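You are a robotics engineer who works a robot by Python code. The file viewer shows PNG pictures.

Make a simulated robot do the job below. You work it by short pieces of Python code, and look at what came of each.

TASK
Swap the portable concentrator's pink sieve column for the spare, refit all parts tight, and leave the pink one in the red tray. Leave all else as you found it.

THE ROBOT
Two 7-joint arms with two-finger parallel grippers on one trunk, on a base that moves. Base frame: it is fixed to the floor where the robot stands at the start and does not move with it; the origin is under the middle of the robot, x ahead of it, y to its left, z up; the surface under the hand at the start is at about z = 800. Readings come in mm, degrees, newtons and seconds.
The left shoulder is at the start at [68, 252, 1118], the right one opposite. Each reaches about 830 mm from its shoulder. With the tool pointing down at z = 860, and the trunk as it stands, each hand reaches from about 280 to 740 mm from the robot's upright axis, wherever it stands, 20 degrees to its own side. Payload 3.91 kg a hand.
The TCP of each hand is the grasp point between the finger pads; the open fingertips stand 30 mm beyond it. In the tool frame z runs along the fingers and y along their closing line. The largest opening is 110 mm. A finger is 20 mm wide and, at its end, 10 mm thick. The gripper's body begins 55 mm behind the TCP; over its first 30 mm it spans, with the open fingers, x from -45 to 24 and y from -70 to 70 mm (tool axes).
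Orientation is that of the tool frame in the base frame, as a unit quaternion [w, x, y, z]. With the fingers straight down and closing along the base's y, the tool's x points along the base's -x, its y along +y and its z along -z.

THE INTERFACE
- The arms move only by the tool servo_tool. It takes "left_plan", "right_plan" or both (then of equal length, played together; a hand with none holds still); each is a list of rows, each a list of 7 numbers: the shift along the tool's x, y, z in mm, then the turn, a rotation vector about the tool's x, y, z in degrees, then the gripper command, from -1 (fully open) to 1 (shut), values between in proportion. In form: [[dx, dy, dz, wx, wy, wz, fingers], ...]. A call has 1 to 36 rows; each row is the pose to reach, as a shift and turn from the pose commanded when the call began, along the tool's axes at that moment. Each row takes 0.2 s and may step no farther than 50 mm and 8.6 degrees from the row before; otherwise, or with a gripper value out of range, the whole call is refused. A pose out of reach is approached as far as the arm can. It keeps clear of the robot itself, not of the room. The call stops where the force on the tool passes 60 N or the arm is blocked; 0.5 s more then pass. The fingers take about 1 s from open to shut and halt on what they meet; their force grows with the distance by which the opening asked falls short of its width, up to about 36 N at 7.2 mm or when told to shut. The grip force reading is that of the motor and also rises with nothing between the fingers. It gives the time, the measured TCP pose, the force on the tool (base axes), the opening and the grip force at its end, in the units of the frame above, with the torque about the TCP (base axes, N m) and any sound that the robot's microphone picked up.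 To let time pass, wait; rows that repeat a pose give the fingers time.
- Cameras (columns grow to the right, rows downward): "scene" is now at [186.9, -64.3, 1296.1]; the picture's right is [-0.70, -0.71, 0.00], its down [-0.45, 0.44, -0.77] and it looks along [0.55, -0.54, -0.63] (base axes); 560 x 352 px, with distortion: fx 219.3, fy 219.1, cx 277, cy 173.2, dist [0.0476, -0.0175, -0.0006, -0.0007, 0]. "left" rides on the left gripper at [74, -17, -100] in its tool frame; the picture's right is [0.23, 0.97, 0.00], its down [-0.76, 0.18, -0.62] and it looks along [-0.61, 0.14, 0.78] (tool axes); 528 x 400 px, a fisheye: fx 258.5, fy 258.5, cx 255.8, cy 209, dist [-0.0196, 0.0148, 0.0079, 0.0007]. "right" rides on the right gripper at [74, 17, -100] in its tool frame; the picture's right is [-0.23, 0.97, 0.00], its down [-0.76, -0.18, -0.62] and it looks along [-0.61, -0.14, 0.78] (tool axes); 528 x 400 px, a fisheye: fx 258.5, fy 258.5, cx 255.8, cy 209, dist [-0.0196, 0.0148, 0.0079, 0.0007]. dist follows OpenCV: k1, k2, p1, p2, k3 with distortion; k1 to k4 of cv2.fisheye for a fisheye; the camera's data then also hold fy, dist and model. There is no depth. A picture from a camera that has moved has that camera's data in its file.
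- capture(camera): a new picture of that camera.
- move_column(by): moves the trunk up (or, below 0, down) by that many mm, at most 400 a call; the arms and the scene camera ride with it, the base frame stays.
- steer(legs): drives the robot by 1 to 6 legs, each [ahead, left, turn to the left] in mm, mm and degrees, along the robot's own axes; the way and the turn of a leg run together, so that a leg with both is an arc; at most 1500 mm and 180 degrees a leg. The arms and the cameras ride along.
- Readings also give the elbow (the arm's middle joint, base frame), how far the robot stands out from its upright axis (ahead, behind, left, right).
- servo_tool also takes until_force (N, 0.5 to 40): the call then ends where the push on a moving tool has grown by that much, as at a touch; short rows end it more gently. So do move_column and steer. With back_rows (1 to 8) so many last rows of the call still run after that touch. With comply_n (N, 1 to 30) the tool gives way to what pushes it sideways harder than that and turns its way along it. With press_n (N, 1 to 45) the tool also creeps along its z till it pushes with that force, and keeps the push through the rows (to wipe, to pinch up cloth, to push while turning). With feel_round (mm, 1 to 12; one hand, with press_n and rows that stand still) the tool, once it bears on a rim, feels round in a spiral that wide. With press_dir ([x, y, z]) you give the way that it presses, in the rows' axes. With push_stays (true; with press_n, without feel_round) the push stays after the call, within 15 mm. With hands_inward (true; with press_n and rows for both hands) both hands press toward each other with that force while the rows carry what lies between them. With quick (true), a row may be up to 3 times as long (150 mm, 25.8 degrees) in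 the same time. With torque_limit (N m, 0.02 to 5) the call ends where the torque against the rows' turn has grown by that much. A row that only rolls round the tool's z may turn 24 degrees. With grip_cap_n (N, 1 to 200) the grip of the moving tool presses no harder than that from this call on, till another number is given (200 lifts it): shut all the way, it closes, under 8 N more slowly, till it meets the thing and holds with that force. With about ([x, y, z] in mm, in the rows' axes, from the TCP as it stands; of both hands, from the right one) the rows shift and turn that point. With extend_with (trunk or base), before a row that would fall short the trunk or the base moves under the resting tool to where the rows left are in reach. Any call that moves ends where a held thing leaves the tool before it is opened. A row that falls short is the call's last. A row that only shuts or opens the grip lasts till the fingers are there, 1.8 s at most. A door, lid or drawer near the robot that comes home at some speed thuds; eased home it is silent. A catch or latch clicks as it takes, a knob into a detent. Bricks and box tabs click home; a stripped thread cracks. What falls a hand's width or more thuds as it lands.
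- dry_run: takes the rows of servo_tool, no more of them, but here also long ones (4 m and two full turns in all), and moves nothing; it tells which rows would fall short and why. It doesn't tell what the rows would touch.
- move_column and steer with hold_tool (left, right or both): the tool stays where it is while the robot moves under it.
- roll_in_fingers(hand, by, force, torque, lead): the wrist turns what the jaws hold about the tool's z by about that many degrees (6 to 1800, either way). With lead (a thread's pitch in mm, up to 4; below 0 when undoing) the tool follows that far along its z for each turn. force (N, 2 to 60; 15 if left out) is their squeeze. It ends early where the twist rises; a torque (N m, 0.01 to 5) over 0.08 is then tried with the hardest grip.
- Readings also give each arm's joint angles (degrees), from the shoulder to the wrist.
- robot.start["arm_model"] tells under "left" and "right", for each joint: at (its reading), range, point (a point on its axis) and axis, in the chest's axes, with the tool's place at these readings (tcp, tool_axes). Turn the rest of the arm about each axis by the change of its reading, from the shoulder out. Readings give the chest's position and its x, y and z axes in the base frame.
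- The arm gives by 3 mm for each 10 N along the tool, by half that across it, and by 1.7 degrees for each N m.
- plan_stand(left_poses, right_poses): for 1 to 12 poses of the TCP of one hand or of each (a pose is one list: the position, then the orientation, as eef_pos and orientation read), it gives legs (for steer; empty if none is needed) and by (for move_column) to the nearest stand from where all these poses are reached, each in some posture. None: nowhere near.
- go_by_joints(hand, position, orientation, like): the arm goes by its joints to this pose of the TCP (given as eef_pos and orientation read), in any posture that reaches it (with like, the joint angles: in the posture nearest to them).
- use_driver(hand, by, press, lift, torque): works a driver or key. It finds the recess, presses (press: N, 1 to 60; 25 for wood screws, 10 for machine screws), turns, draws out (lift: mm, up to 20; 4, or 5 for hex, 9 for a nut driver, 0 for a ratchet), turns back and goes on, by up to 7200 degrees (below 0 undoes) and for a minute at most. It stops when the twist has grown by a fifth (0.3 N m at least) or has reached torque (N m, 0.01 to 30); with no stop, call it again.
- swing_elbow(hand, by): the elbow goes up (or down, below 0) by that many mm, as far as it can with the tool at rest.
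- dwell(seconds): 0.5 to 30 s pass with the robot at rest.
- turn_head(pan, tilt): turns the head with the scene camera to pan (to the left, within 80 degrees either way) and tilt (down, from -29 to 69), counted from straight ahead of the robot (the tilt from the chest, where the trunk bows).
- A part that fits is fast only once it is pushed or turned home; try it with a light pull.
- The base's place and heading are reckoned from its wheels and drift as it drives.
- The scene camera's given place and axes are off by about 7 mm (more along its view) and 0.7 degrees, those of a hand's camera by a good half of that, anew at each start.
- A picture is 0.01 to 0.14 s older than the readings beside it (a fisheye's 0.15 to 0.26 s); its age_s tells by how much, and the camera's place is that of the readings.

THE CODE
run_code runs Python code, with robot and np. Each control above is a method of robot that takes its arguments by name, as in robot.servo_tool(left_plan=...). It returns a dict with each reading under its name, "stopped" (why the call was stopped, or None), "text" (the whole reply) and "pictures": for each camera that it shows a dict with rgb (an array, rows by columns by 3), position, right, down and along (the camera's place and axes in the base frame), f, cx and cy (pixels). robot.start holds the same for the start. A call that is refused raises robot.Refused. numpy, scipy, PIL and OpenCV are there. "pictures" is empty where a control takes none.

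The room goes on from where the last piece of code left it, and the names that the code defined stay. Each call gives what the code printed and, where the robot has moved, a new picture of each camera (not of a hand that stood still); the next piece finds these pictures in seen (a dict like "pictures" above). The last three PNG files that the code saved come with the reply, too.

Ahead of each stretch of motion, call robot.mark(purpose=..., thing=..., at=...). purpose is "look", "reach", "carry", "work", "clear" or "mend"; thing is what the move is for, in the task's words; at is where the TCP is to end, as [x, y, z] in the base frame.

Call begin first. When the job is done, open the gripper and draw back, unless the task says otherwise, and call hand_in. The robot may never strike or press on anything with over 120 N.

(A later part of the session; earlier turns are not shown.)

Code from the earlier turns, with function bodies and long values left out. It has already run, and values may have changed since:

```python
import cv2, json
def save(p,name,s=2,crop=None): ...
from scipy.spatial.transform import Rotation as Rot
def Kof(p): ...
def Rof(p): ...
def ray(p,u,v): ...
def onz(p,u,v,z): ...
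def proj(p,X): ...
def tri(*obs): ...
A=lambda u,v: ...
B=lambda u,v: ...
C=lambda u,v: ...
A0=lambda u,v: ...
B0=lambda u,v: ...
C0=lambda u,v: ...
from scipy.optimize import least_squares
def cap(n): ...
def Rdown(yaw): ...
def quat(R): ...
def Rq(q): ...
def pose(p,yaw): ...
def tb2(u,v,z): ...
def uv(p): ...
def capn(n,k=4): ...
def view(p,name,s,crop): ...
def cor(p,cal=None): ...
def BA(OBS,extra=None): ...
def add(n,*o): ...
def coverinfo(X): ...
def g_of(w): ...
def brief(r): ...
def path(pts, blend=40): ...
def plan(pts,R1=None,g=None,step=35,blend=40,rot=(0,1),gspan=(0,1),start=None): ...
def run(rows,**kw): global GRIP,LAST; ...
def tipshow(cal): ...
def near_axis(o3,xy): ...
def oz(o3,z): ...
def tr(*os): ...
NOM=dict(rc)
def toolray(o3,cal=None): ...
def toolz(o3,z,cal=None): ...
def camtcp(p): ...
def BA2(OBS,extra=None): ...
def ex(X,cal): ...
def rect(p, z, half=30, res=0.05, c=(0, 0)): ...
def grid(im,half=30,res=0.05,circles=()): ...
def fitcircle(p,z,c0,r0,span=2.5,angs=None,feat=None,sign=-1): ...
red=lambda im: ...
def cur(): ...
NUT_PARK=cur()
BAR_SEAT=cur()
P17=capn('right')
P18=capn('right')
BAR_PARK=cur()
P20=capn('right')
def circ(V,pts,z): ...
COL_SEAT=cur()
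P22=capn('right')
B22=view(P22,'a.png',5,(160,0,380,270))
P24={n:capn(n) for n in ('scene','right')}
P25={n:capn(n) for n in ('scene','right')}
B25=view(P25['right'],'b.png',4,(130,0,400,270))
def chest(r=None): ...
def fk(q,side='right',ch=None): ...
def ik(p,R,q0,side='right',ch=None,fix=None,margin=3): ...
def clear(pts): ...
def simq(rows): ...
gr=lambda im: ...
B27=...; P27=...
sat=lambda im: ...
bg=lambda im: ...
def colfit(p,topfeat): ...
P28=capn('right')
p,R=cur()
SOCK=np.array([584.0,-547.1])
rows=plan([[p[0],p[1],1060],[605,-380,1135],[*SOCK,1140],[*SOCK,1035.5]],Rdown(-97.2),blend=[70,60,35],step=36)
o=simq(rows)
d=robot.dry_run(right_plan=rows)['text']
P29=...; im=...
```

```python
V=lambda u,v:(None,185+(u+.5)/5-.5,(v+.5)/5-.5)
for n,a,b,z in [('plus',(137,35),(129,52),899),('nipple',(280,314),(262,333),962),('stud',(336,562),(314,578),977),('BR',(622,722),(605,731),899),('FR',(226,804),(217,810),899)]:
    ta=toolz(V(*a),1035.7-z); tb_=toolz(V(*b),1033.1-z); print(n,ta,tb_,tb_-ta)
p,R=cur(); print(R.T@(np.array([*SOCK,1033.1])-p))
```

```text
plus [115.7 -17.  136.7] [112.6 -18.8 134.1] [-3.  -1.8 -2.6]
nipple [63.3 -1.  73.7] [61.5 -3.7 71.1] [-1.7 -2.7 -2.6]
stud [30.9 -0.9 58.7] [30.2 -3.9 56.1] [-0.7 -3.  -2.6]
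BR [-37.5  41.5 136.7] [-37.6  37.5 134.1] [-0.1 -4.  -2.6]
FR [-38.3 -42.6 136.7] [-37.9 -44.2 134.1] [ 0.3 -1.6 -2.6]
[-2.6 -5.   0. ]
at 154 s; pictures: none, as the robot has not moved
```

```python
from scipy.ndimage import map_coordinates,gaussian_filter
def gray(p): return gaussian_filter(np.log(p['rgb'].astype(np.float32).mean(2)+12),.6)
def register(ref,refT,now,nowT,marks,half=6,show=True,sig_tilt=.3):
    # marks: (u,v,z world) in ref picture. returns TCP pose of 'now' in the frame in which ref has pose refT
    cam=cor(NOM); ga,gb=gray(ref),gray(now); W=[];UV=[]
    for u,v,z in marks:
        uu,vv=np.meshgrid(u+np.arange(-half,half+1.),v+np.arange(-half,half+1.))
        n=cv2.fisheye.undistortPoints(np.c_[uu.ravel(),vv.ravel()][None],Kof(cam),np.array(cam['dist'],float))[0]
        d=np.c_[n,np.ones(len(n))]@Rof(cam).T@refT[1].T; o=refT[0]+refT[1]@cam['position']
        Xw=o+d*((z-o[2])/d[:,2])[:,None]; a=map_coordinates(ga,[vv.ravel(),uu.ravel()],order=1,mode='nearest'); a=(a-a.mean())/a.std()
        m=proj(cam,(Xw-nowT[0])@nowT[1])
        def ncc(s):
            b=map_coordinates(gb,[m[:,1]+s[1],m[:,0]+s[0]],order=1,mode='nearest'); return float(np.mean(a*(b-b.mean())/(b.std()+1e-6)))
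        s=max([(i,j) for i in range(-7,8) for j in range(-7,8)],key=ncc)
        s=max([(s[0]+i*.1,s[1]+j*.1) for i in range(-8,9) for j in range(-8,9)],key=ncc)
        k=len(m)//2
        if show: print('   mark',(round(u),round(v)),np.round(s,1),round(ncc(s),3))
        if ncc(s)>.85: W.append(Xw[k]); UV.append(m[k]+s)
    W,UV=np.array(W),np.array(UV)
    def T(x): return nowT[0]+x[:3],Rot.from_rotvec(np.radians(x[3:])).as_matrix()@nowT[1]
    def f(x):
        p,R=T(x); return np.r_[((proj(cam,(W-p)@R)-UV)/.2).ravel(),x[:3]/5,x[3:5]/sig_tilt,x[5]/1]
    s=least_squares(f,np.zeros(6),loss='soft_l1',f_scale=2)
    print('  correction',s.x.round(2).tolist(),'rms px',round(float(np.sqrt(np.mean(s.fun[:-6]**2))*.2),2),len(W))
    return T(s.x)
REF24=(np.array([583.9,-547.9,1035.7]),Rot.from_matrix([camtcp(P24['right'])[1],Rdown(-97.25)]).mean().as_matrix())
M24=[(*V(137,35)[1:],899),(*V(280,314)[1:],961),(*V(622,722)[1:],899),(*V(226,804)[1:],899),(*V(68,128)[1:],899),(*V(425,38)[1:],899),(*V(336,540)[1:],968),(*V(245,32)[1:],899)]
Tn=register(P24['right'],REF24,P29['right'],cur(),M24,half=5)
print(Tn[0],np.degrees(Tn[1][:2,2]).round(2).tolist(),np.degrees(REF24[1][:2,2]).round(2).tolist())
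foot_ref=REF24[0]+REF24[1]@[0,0,117]; foot_now=Tn[0]+Tn[1]@[-.8,0,117]; print(foot_ref,foot_now)
```

```text
mark (212, 7) [ 3.  -0.5] 0.995
   mark (241, 62) [ 2.6 -2.6] 0.945
   mark (309, 144) [ 0.6 -3.3] 0.996
   mark (230, 160) [ 1.9 -4. ] 0.978
   mark (198, 25) [ 3.2 -1.1] 0.998
   mark (270, 7) [ 1.5 -0.5] 0.997
   mark (252, 108) [ 2.6 -4.2] 0.938
   mark (234, 6) [ 2.5 -0.4] 0.999
  correction [-1.58, -0.49, 6.54, 0.03, 0.09, -0.02] rms px 0.11 8
[ 587.7 -545.6 1039.7] [-0.08, -0.09] [0.05, -0.01]
[ 584.  -547.9  918.7] [ 587.4 -546.6  922.7]
at 154 s; pictures: none, as the robot has not moved
```

```python
d=Tn[1].T@np.r_[(foot_ref-foot_now)[:2],0]; print(d)
robot.mark(purpose="carry",thing="spare sieve column",at=[585,-547,946])
rows=[[d[0]*.6,d[1]*.6,2,0,0,0,1],[d[0],d[1],6,0,0,0,1]]+[[d[0],d[1],z,0,0,0,1] for z in (10,14,17,20,23,26,30,35,40,45,50,55,60,65,70,74,77,80,82,84,86,88,90)]
rows=[[float(a) for a in row] for row in rows]
r=run(rows,until_force=6)
P30={n:capn(n) for n in ('scene','right')}; print(cur()[0])
im=np.hstack([P22['rgb'][0:240,175:325],P30['right']['rgb'][0:240,175:325]]); save(np.clip(im*1.5,0,255).astype(np.uint8),'a.png',5)
```

```text
[-1.7 -3.2  0. ]
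t 159.1 pos [584.1, -547.1, 951.2] yaw -97.06 tilt [0.08, -0.09] F [0.0, 0.1, 0.9] T [-0.03, -0.09, 0.01] w 35.3 ff 35.9
   q [96.6, 50.5, -109.3, 84.4, -88.6, 70.2, -49.0] elbow [327.1, -680.9, 1244.2] chest [71.3, -192.9, 1261.5] stopped stopped in row 24 (right hand): the force on the tool changed by as much as was asked; the commanded pose now lies on the row's line, as far along as the tool got
   >> right joints allow a turn about the tool's z of: [220.0, -120.0]
   >> stopped in row 24 (right hand): the force on the tool changed by as much as was asked; the commanded pose now lies on the row's line, as far along as the tool got
[ 583.6 -546.9  951.9]
at 159 s; pictures: scene, right, a.png
```

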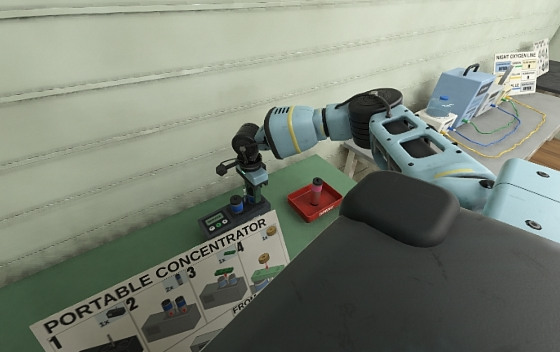

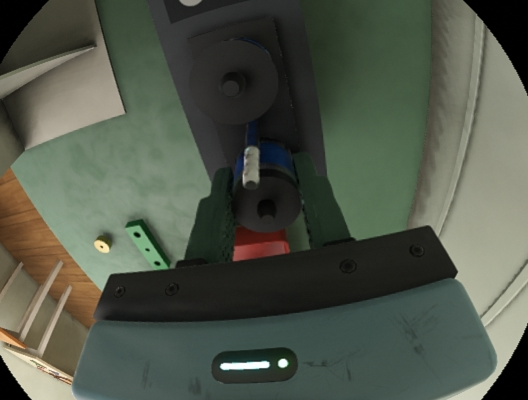

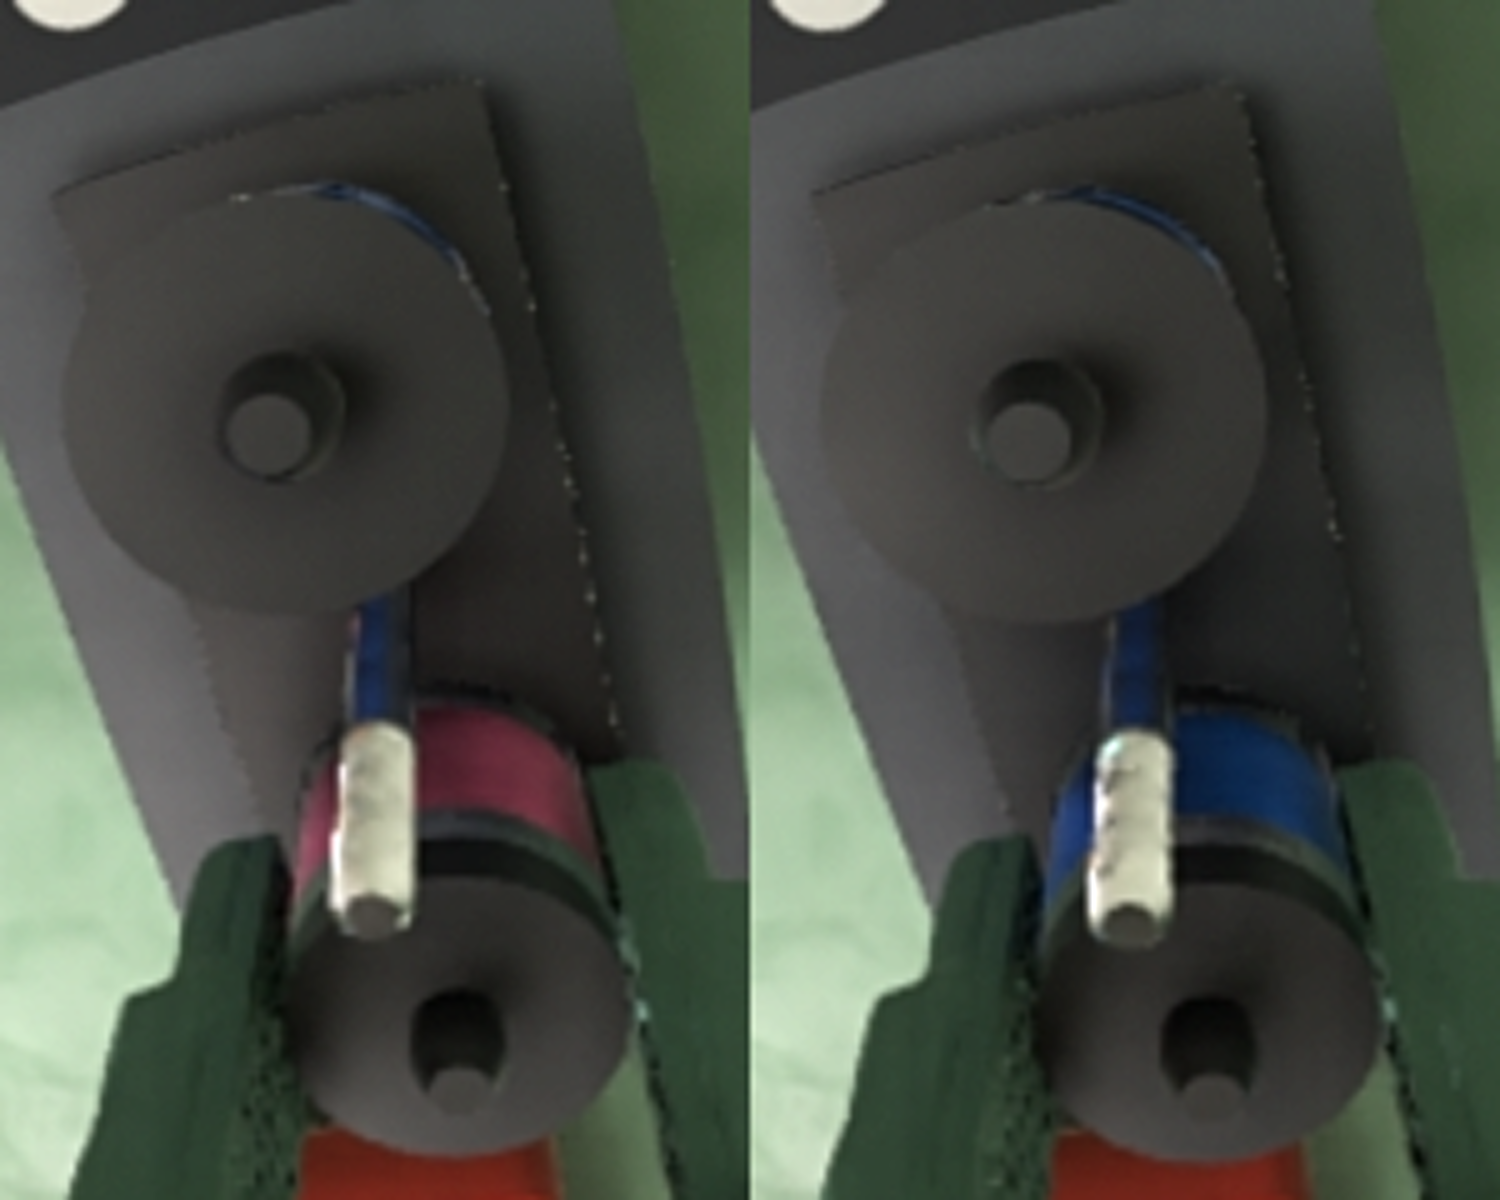

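```python
REF22=COL_SEAT
V2=lambda u,v:(175+(u+.5)/5-.5,(v+.5)/5-.5)
M22=[(*V2(268,432),961),(*V2(70,28),899),(*B22(50,120)[1:],899),(*V2(372,912),976),(*V2(378,730),958),(*V2(55,195),903),(*V2(480,85),903)]
Tn=register(P22,REF22,P30['right'],cur(),M22,half=6); print(Tn[0],REF22[0])
robot.mark(purpose="work",thing="spare sieve column",at=[584,-547,951])
r=run([[0,0,float(z),0,0,0,1] for z in (1,2,3,4,5,6,7,8,9)],until_force=18)
P31=capn('right'); Tn=register(P22,REF22,P31,cur(),M22,half=6,show=False); print(Tn[0],cur()[0])
im=np.hstack([P22['rgb'][0:240,175:325],P31['rgb'][0:240,175:325]]); save(np.clip(im*1.5,0,255).astype(np.uint8),'a.png',5)
```

```text
mark (228, 86) [0.3 0.9] 0.987
   mark (189, 5) [0.1 0.4] 1.0
   mark (170, 24) [0.1 0.5] 0.998
   mark (249, 182) [0.  0.5] 0.979
   mark (250, 146) [-0.7  0.2] 0.982
   mark (186, 39) [0.8 0. ] 0.991
   mark (271, 17) [0.4 0.3] 0.99
  correction [0.15, 0.34, 0.51, -0.15, 0.15, 0.04] rms px 0.29 7
[ 583.7 -546.5  952.4] [ 583.9 -547.3  952.3]
t 161.7 pos [583.8, -547.9, 951.7] yaw -97.13 tilt [-0.07, 0.25] F [0.6, -0.1, -1.1] T [-0.01, -0.08, -0.03] w 35.3 ff 35.4
   q [96.4, 50.6, -108.9, 84.1, -88.3, 70.3, -49.5] elbow [326.4, -682.6, 1245.7] chest [71.3, -192.9, 1261.4] stopped stopped in row 9 (right hand): the force on the tool changed by as much as was asked; the commanded pose now lies on the row's line, as far along as the tool got
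   >> right joints allow a turn about the tool's z of: [220.0, -120.0]
   >> stopped in row 9 (right hand): the force on the tool changed by as much as was asked; the commanded pose now lies on the row's line, as far along as the tool got
  correction [0.12, -0.11, -0.23, 0.16, 0.46, -0.05] rms px 0.2 7
[ 584.4 -547.5  952. ] [ 584.3 -547.4  952.2]
at 162 s; pictures: scene, a.png
```

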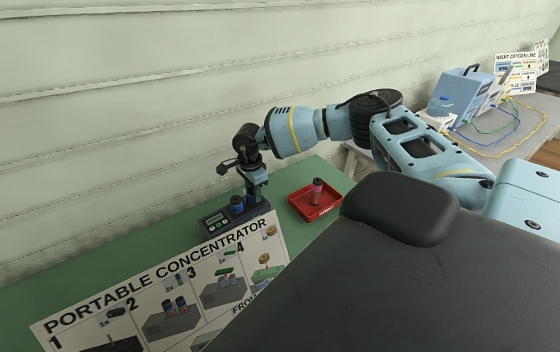

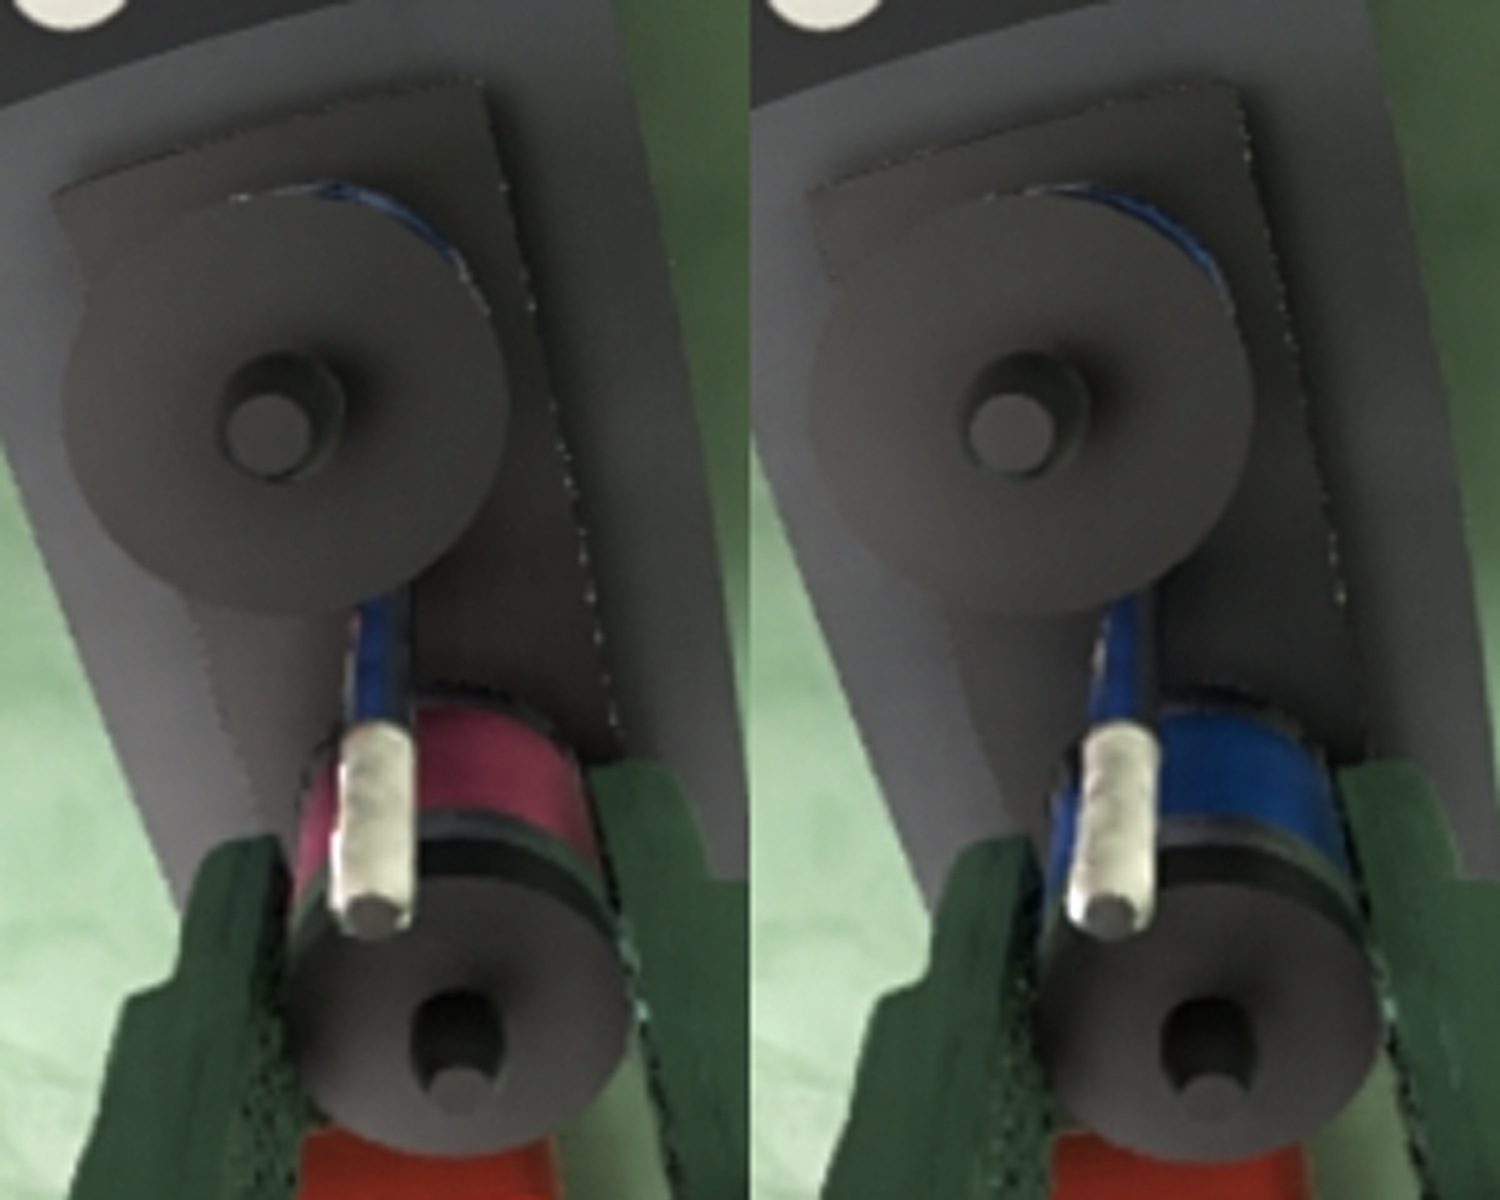

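```python
robot.mark(purpose="clear",thing="spare sieve column",at=[584,-547,1020])
r=run([[0,0,0,0,0,0,g_of(54)]])
P32=capn('right')
robot.mark(purpose="reach",thing="green clamp bar",at=BAR_PARK[0].round().tolist())
p,R=cur(); bp=BAR_PARK[0]
rows=plan([[p[0],p[1],1040],tb2(600,-585,1030),[bp[0],bp[1],950],[bp[0],bp[1],838]],BAR_PARK[1],g=g_of(46),gspan=(.4,.7),blend=[28,60,50],step=36)
rows.append(rows[-1])
o=simq(rows); print(len(rows),o[-1],min(a[2] for a in o)); d=robot.dry_run(right_plan=rows)['text']; print(d)
for row in rows: print(uv(p+R@np.array(row[:3])),end=' ')
print('pink at',uv([487,-765,930]))
```

```text
t 162.2 pos [583.0, -549.1, 950.5] yaw -97.13 tilt [0.1, 0.24] F [0.4, 0.8, -0.6] T [0.01, 0.03, -0.03] w 54.5 ff 0.1
   q [96.3, 50.7, -108.9, 84.2, -88.5, 70.1, -49.4] elbow [323.1, -682.1, 1246.1] chest [71.1, -193.0, 1261.5] stopped None
   >> right_mean force: [0.09, -0.06, -0.53]
   >> right joints allow a turn about the tool's z of: [220.0, -120.0]
17 (array([  88.7,   82.9, -124.7,  109.2, -108.4,   50.4,  -49.8]), array([ 154.6, -772. , 1232.2]), np.float64(200.38317818243027)) 188.30104216664276
every row is in reach
[ 670.7 -437.6  959.6] [ 670.7 -437.6  981.3] [ 670.6 -437.8 1016.7] [ 660.6 -458.6 1038.3] [ 645.4 -490.4 1036.4] [ 630.1 -522.2 1034.3] [ 612.9 -552.8 1030.6] [ 588.7 -576.1 1020.5] [ 559.7 -587.8 1004.5] [ 529.8 -590.9  985.9] [ 500.8 -593.3  965.9] [ 480.1 -595.   937.6] [ 472.8 -595.6  903.3] [ 472.7 -595.6  867.9] [ 472.7 -595.6  846.2] [ 472.7 -595.6  838. ] [ 472.7 -595.6  838. ] pink at [ 613.6 -667.7  930. ]
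at 162 s; pictures: scene, right
```

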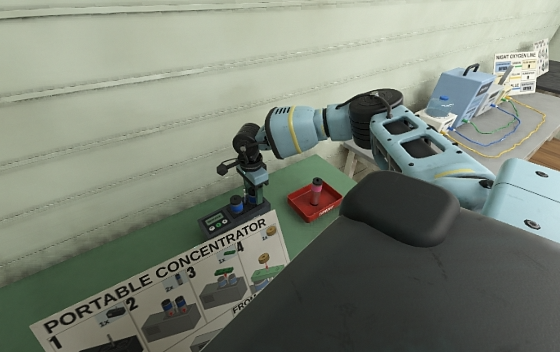

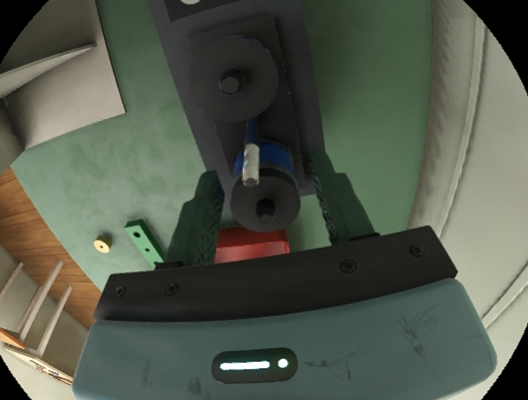

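```python
r=run(rows)
P33=capn('right'); p,R=cur(); print(p)
dark=lambda im:im[...,1]
def barfit(pic,z,c=(0,0)):
    a=fitcircle(pic,z,(c[0]+31.6,c[1]),5.6,span=3,feat=dark,sign=1); b=fitcircle(pic,z,(c[0]-31.6,c[1]),5.6,span=3,feat=dark,sign=1); m=fitcircle(pic,z,((a[0][0]+b[0][0])/2,(a[0][1]+b[0][1])/2),3.5,span=1.5,feat=dark,sign=1)
    d=np.array(a[0])-b[0]; print('z',z,a,m,b,'dist %.2f ang %.2f'%(np.linalg.norm(d),np.degrees(np.arctan2(d[1],d[0]))),'mid',((np.array(a[0])+b[0])/2).round(2).tolist())
barfit(P18,20); barfit(P20,20); barfit(P33,26)
B33=view(P33,'b.png',5,(180,30,360,260))
```

```text
t 165.9 pos [360.3, -670.3, 838.1] yaw -96.65 tilt [-0.34, -0.3] F [-0.1, 0.2, 1.0] T [-0.02, 0.01, 0.01] w 47.6 ff 0.1
   q [81.9, 83.8, -117.1, 109.4, -108.8, 51.6, -50.5] elbow [148.7, -770.3, 1228.8] chest [71.2, -192.9, 1261.6] stopped None
   >> right joints allow a turn about the tool's z of: [220.0, -120.0]
[ 359.8 -670.8  838.7]
z 20 ([30.73, -0.39], np.float64(11.55), 0.06) ([-1.63, -0.58], np.float64(7.3), 0.09) ([-33.92, -0.68], np.float64(11.33), 0.06) dist 64.65 ang 0.26 mid [-1.6, -0.54]
z 20 ([30.67, -0.45], np.float64(11.45), 0.05) ([-1.63, -0.67], np.float64(7.41), 0.06) ([-33.74, -0.67], np.float64(11.2), 0.06) dist 64.41 ang 0.20 mid [-1.54, -0.56]
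z 26 ([33.0, 0.01], np.float64(11.4), 0.06) ([1.06, -0.14], np.float64(7.42), 0.09) ([-30.78, -0.32], np.float64(11.1), 0.06) dist 63.78 ang 0.30 mid [1.11, -0.16]
at 166 s; pictures: scene, right, b.png
```

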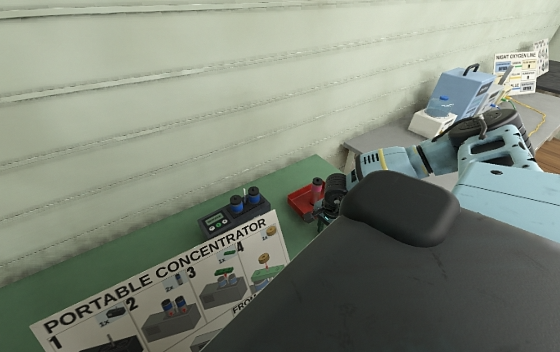

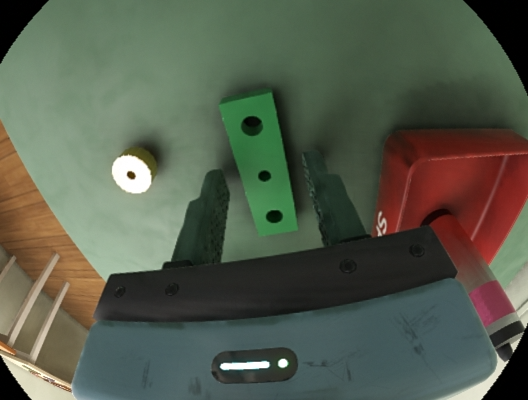

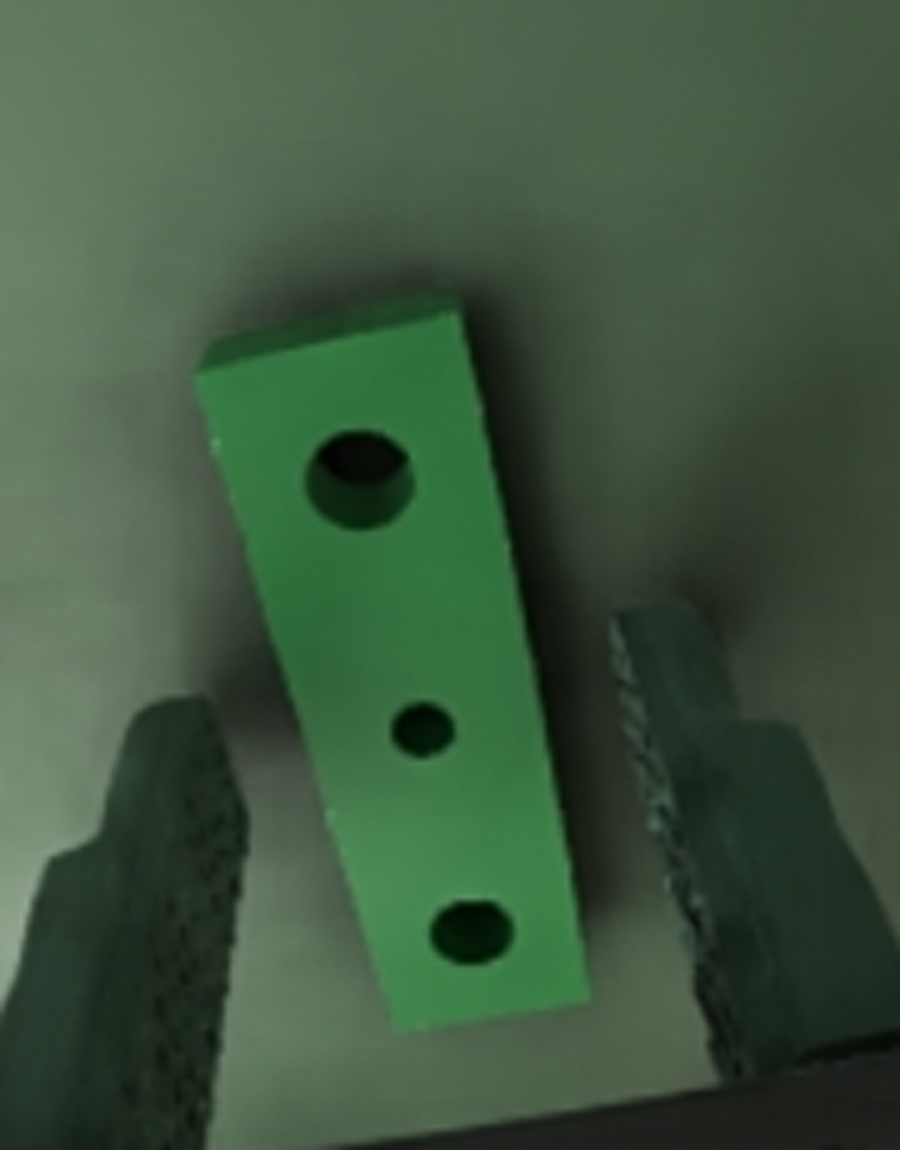

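```python
r=run([[1.2,.1,4.5,0,0,0,g_of(40)],[1.8,.2,6.7,0,0,0,g_of(34)],[1.8,.2,6.7,0,0,0,1]],grip_cap_n=28)
P34=capn('right'); barfit(P34,20); p,R=cur(); print(p)
assert 25<r['right_gripper_width']<30
robot.mark(purpose="carry",thing="green clamp bar",at=[587.7,-516.3,984.5])
rows=plan([[p[0],p[1],950],tb2(600,-575,1035),[587.8,-516.3,1046],[587.8,-516.3,1015]],Rdown(-97.15),blend=[50,60,18],step=36)
rows.append(rows[-1]); d=robot.dry_run(right_plan=rows)['text']; print(d)
if d.startswith('every row'):
    r=run(rows)
    P35=capn('right'); barfit(P35,20); print(cur()[0])
    im=np.hstack([P18['rgb'][0:250,175:325],P35['rgb'][0:250,175:325]]); save(np.clip(im*1.5,0,255).astype(np.uint8),'a.png',5)
```

```text
t 167.3 pos [361.0, -669.7, 831.4] yaw -96.73 tilt [-0.42, -0.22] F [-0.5, -0.3, 1.5] T [0.0, 0.01, 0.01] w 27.5 ff 24.8
   q [81.1, 82.8, -117.4, 108.8, -109.5, 50.6, -49.5] elbow [155.1, -769.5, 1225.3] chest [71.2, -192.9, 1261.5] stopped None
   >> right joints allow a turn about the tool's z of: [220.0, -120.0]
z 20 ([29.57, -0.4], np.float64(11.4), 0.06) ([-2.56, -0.52], np.float64(7.23), 0.06) ([-34.55, -0.66], np.float64(11.2), 0.05) dist 64.12 ang 0.23 mid [-2.49, -0.53]
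[ 360.3 -668.8  831.7]
every row is in reach
t 171.0 pos [587.1, -513.1, 1015.1] yaw -97.06 tilt [-0.16, 0.01] F [0.3, 0.3, -0.2] T [-0.01, 0.02, 0.0] w 27.5 ff 24.5
   q [98.9, 49.2, -102.1, 87.5, -88.2, 79.4, -44.7] elbow [333.7, -675.5, 1263.1] chest [70.4, -191.8, 1263.2] stopped None
   >> right joints allow a turn about the tool's z of: [210.0, -120.0]
z 20 ([29.61, -0.39], np.float64(11.47), 0.05) ([-2.6, -0.44], np.float64(7.28), 0.08) ([-34.55, -0.66], np.float64(11.18), 0.06) dist 64.16 ang 0.24 mid [-2.47, -0.52]
[ 587.3 -513.  1014.8]
at 171 s; pictures: scene, right, a.png
```

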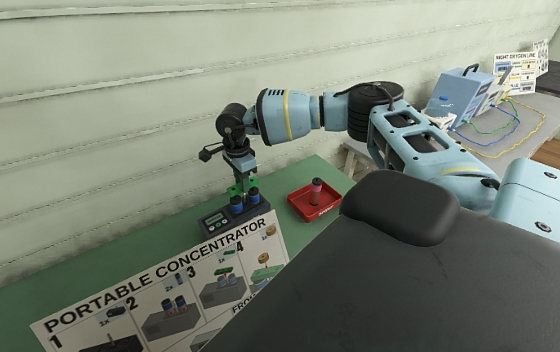

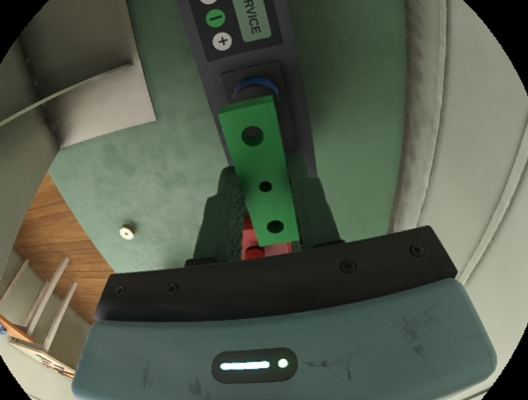

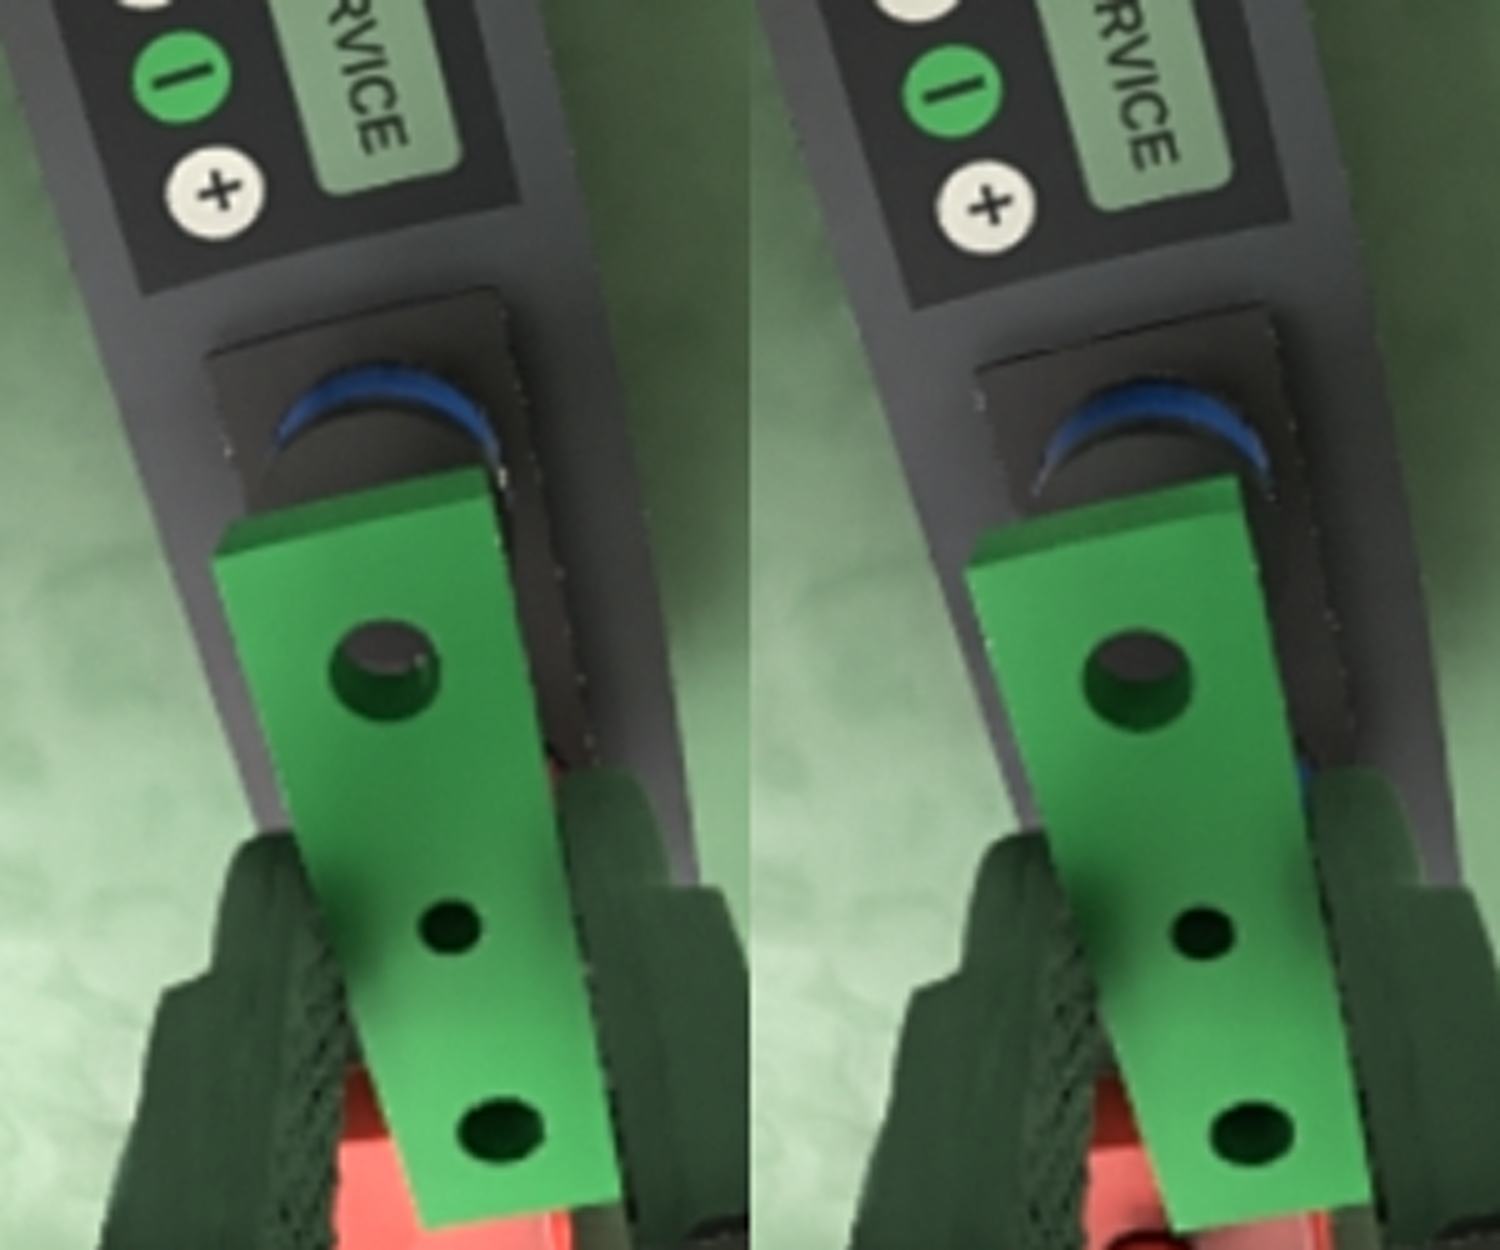

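```python
def w_of(T,u,v,z):
    o,d=toolray((None,u,v)); o=T[0]+T[1]@o; d=T[1]@d; return o+d*(z-o[2])/d[2]
Tc=cur()
LM=[w_of(Tc,*V2(a-750,b),z) for a,b,z in [(952,91,899),(987,207,899),(915,310,899),(1293,218,899),(1100,208,899),(1230,183,899),(1155,150,899),(976,372,903),(1268,303,903),(1155,385,912)]]
LM.append(w_of(Tc,156,122,802))
def marks_for(T,LM):
    m=proj(cor(NOM),(np.array(LM)-T[0])@T[1]); return [(a[0],a[1],w[2]) for a,w in zip(m,LM) if a[1]>5]
Tn=register(P17,BAR_SEAT,P35,Tc,marks_for(BAR_SEAT,LM),half=7)
def yawof(R): return np.degrees(np.arctan2(-R[1,0],-R[0,0]))
print(Tn[0],np.degrees(Tn[1][:2,2]).round(2).tolist(),yawof(Tn[1]),'|',BAR_SEAT[0],np.degrees(BAR_SEAT[1][:2,2]).round(2).tolist(),yawof(BAR_SEAT[1]))
ref=BAR_SEAT[0]+BAR_SEAT[1]@[-1.1,-.5,30]; now=Tn[0]+Tn[1]@[-2.4,-.5,30.7]; print(ref,now,Tn[1].T@(ref-now))
T18=register(P17,BAR_SEAT,P18,(np.array([588.4,-517.8,1019.8]),camtcp(P18)[1]),marks_for(BAR_SEAT,LM),half=7,show=False); print(T18[0])
```

```text
mark (205, 12) [ 0.  -0.7] 0.994
   mark (214, 39) [ 0.1 -0.7] 0.995
   mark (197, 63) [ 0.  -0.7] 0.999
   mark (285, 41) [ 0.2 -0.8] 0.997
   mark (240, 39) [ 0.1 -0.6] 0.999
   mark (270, 33) [ 0.1 -0.7] 0.999
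   mark (253, 25) [ 0.1 -0.8] 0.986
   mark (211, 77) [ 0.2 -0.7] 0.963
   mark (279, 61) [-0.4 -1.5] 0.923
   mark (253, 80) [ 6.2 -0.4] 0.962
   mark (146, 129) [ 0.1 -0.4] 0.988
  correction [-0.72, -0.05, 0.31, -0.23, -0.07, -0.2] rms px 1.28 11
[ 586.6 -513.1 1015.1] [-0.1, -0.18] -97.3316291466674 | [ 587.6 -516.   984.5] [0.06, 0.06] -97.2406714757523
[ 587.  -517.   954.5] [ 585.7 -515.5  984.5] [-1.2  1.5 30. ]
  correction [-0.53, 1.03, -3.68, -0.38, -0.12, -0.25] rms px 1.19 11
[ 587.9 -516.8 1016.1]
at 171 s; pictures: none, as the robot has not moved
```

```python
LM=LM[:8]+LM[10:]
Tn=register(P17,BAR_SEAT,P35,Tc,marks_for(BAR_SEAT,LM),half=7,show=False)
ref=BAR_SEAT[0]+BAR_SEAT[1]@[-1.1,-.4,30]; now=Tn[0]+Tn[1]@[-2.3,-.5,30.7]; d=Tn[1].T@(ref-now); print(d)
rows=[[d[0],d[1],1.5,0,0,0,1]]+[[d[0],d[1],z,0,0,0,1] for z in (3,4.5,6,7.5,9,11,13,16,19,21,23,25,27,29,30.5,32,33.5,35,36.5)]
rows=[[float(a) for a in row] for row in rows]
r=run(rows,until_force=7)
P36=capn('right'); Tc=cur(); Tn=register(P17,BAR_SEAT,P36,Tc,marks_for(BAR_SEAT,LM),half=7,show=False); print(Tc[0],Tn[0]); barfit(P36,20)
im=np.hstack([P17['rgb'][0:250,175:325],P36['rgb'][0:250,175:325]]); save(np.clip(im*1.5,0,255).astype(np.uint8),'a.png',5)
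```

```text
correction [-0.35, -0.43, -0.05, -0.05, 0.03, -0.08] rms px 0.05 9
[-1.2  1.3 29.6]
t 175.4 pos [589.0, -516.0, 985.2] yaw -97.06 tilt [-0.25, -0.07] F [-1.9, 1.2, 0.8] T [-0.08, 0.07, 0.02] w 27.5 ff 24.4
   q [95.8, 48.4, -102.6, 85.6, -89.6, 76.7, -45.4] elbow [336.3, -674.8, 1245.8] chest [70.0, -191.8, 1263.1] stopped stopped in row 20 (right hand): the force on the tool changed by as much as was asked; the commanded pose now lies on the row's line, as far along as the tool got
   >> right joints allow a turn about the tool's z of: [210.0, -120.0]
   >> stopped in row 20 (right hand): the force on the tool changed by as much as was asked; the commanded pose now lies on the row's line, as far along as the tool got
  correction [-0.06, 0.74, -0.83, -0.08, 0.16, -0.14] rms px 0.05 9
[ 588.9 -515.9  985.4] [ 588.8 -515.2  984.6]
z 20 ([29.6, -0.37], np.float64(11.42), 0.06) ([-2.18, -1.32], np.float64(8.81), 0.26) ([-34.54, -0.65], np.float64(11.21), 0.06) dist 64.14 ang 0.25 mid [-2.47, -0.51]
at 175 s; pictures: scene, right, a.png
```

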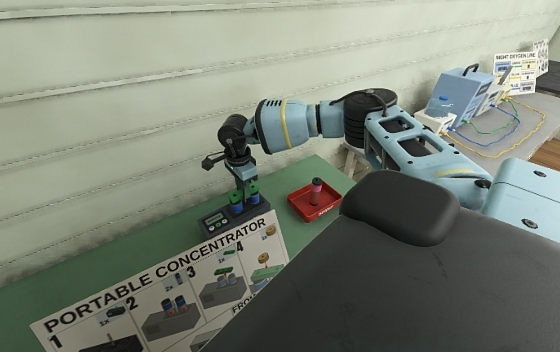

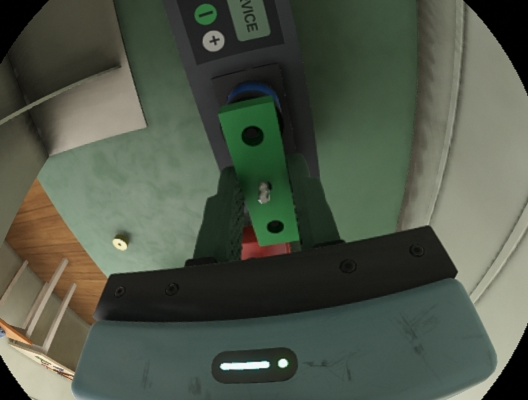

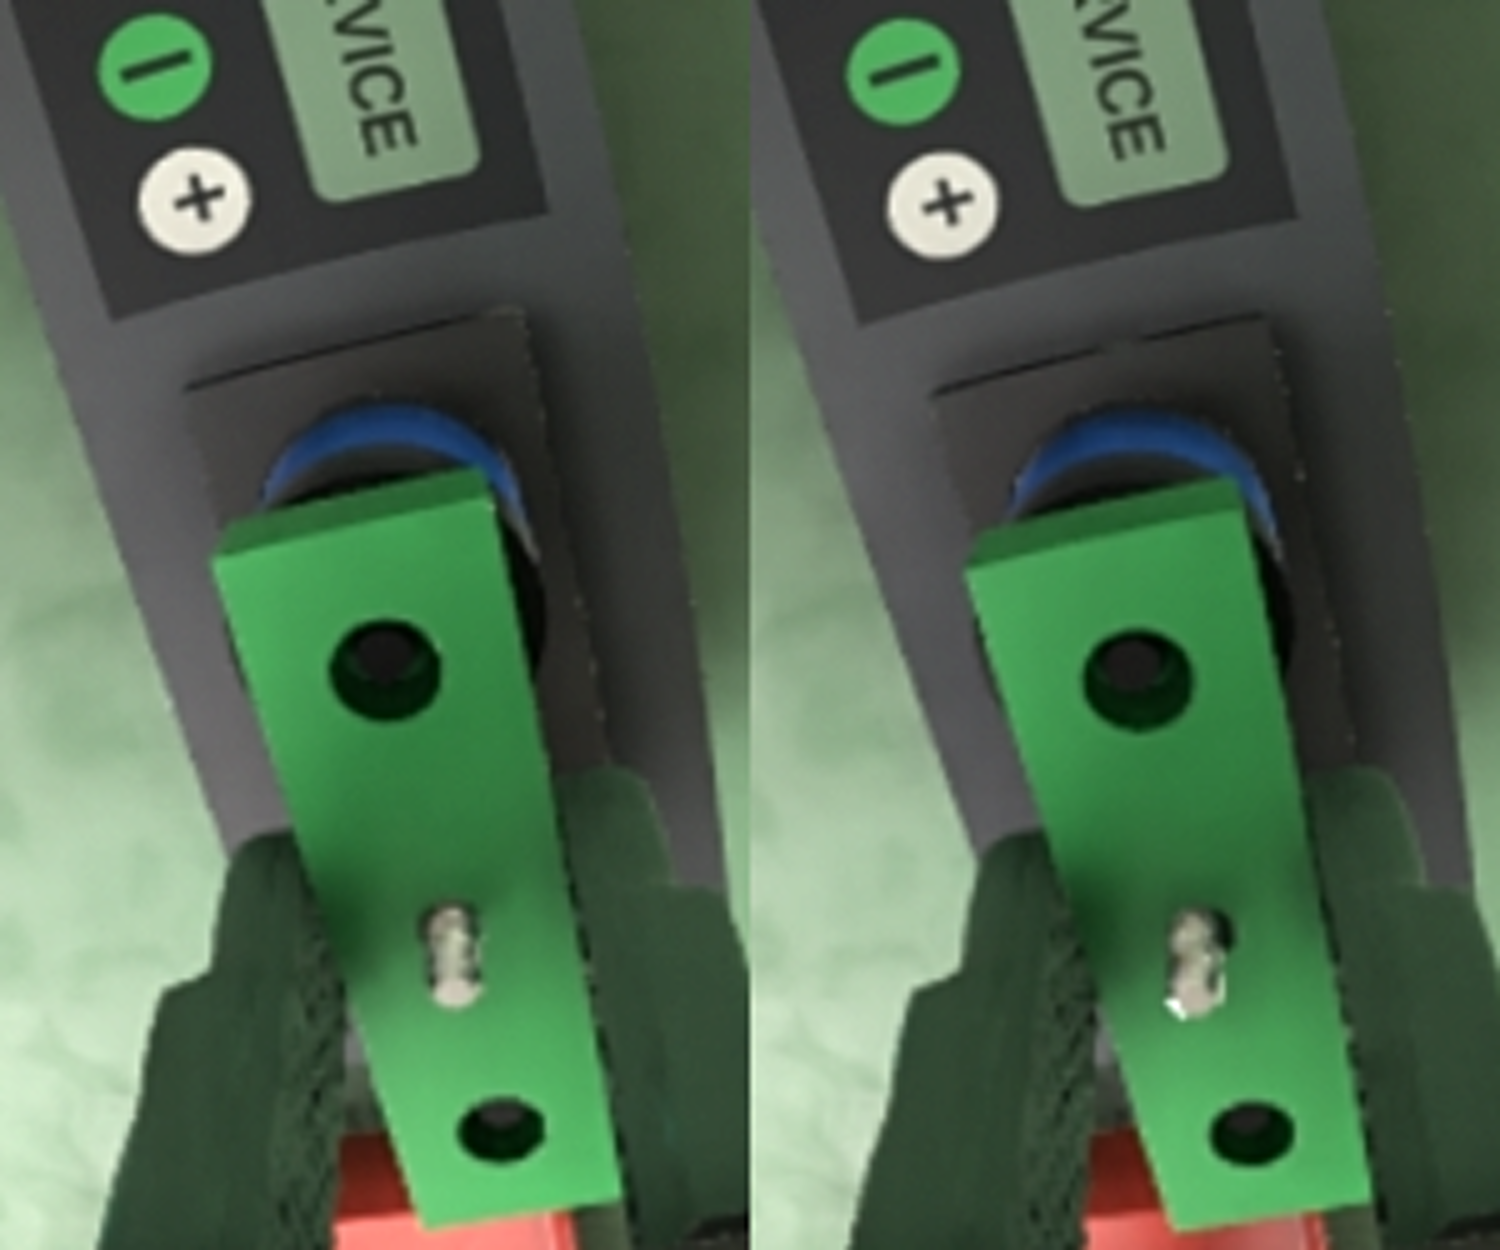

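```python
robot.mark(purpose="clear",thing="green clamp bar",at=[588,-516,1030])
r=run([[0,0,0,0,0,0,g_of(44)]])
P37=capn('right')
robot.mark(purpose="reach",thing="brass thumb nut",at=NUT_PARK[0].round().tolist())
p,R=cur(); bp=NUT_PARK[0]
rows=plan([[p[0],p[1],1045],tb2(590,-570,1035),[bp[0],bp[1],935],[bp[0],bp[1],839]],NUT_PARK[1],blend=[25,70,50],step=36)
rows.append(rows[-1])
o=simq(rows); print(len(rows),o[-1],min(a[2] for a in o)); d=robot.dry_run(right_plan=rows)['text']; print(d)
if d.startswith('every row'):
    r=run(rows)
    P38=capn('right'); print(cur()[0])
    for z in (23,24,25): print(z,fitcircle(P38,z,(0,0),14,span=4,feat=red))
    im=np.hstack([P37['rgb'][0:250,175:325],P38['rgb'][0:250,175:325]]); save(im,'a.png',4)
```

```text
t 176.1 pos [590.1, -514.9, 985.7] yaw -97.06 tilt [-0.25, -0.07] F [-0.4, 1.0, -0.4] T [0.02, -0.03, -0.02] w 44.7 ff 0.1
   q [95.8, 48.3, -102.6, 85.5, -89.7, 76.6, -45.5] elbow [336.3, -674.8, 1245.8] chest [70.3, -192.0, 1263.2] stopped None
   >> right_mean force: [-0.48, 0.16, -0.09]
   >> right joints allow a turn about the tool's z of: [210.0, -120.0]
19 (array([  83.8,   91.3, -126.7,  123. , -122.7,   49.6,  -38.8]), array([ 103.3, -777.2, 1239.6]), np.float64(209.26565777248672)) 194.86809956274163
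every row is in reach
t 180.0 pos [281.9, -640.6, 837.1] yaw -96.97 tilt [0.0, 0.0] F [-0.5, -0.3, -0.1] T [0.03, 0.03, 0.01] w 44.7 ff 0.1
   q [80.8, 91.3, -123.9, 123.0, -123.0, 49.5, -38.6] elbow [107.3, -780.4, 1236.6] chest [70.5, -192.0, 1263.0] stopped None
   >> right joints allow a turn about the tool's z of: [210.0, -130.0]
[ 282.1 -640.8  837. ]
23 ([2.4, -0.25], np.float64(27.95), 0.08)
24 ([1.79, -0.35], np.float64(28.17), 0.08)
25 ([1.2, -0.46], np.float64(28.39), 0.08)
at 180 s; pictures: scene, right, a.png
```

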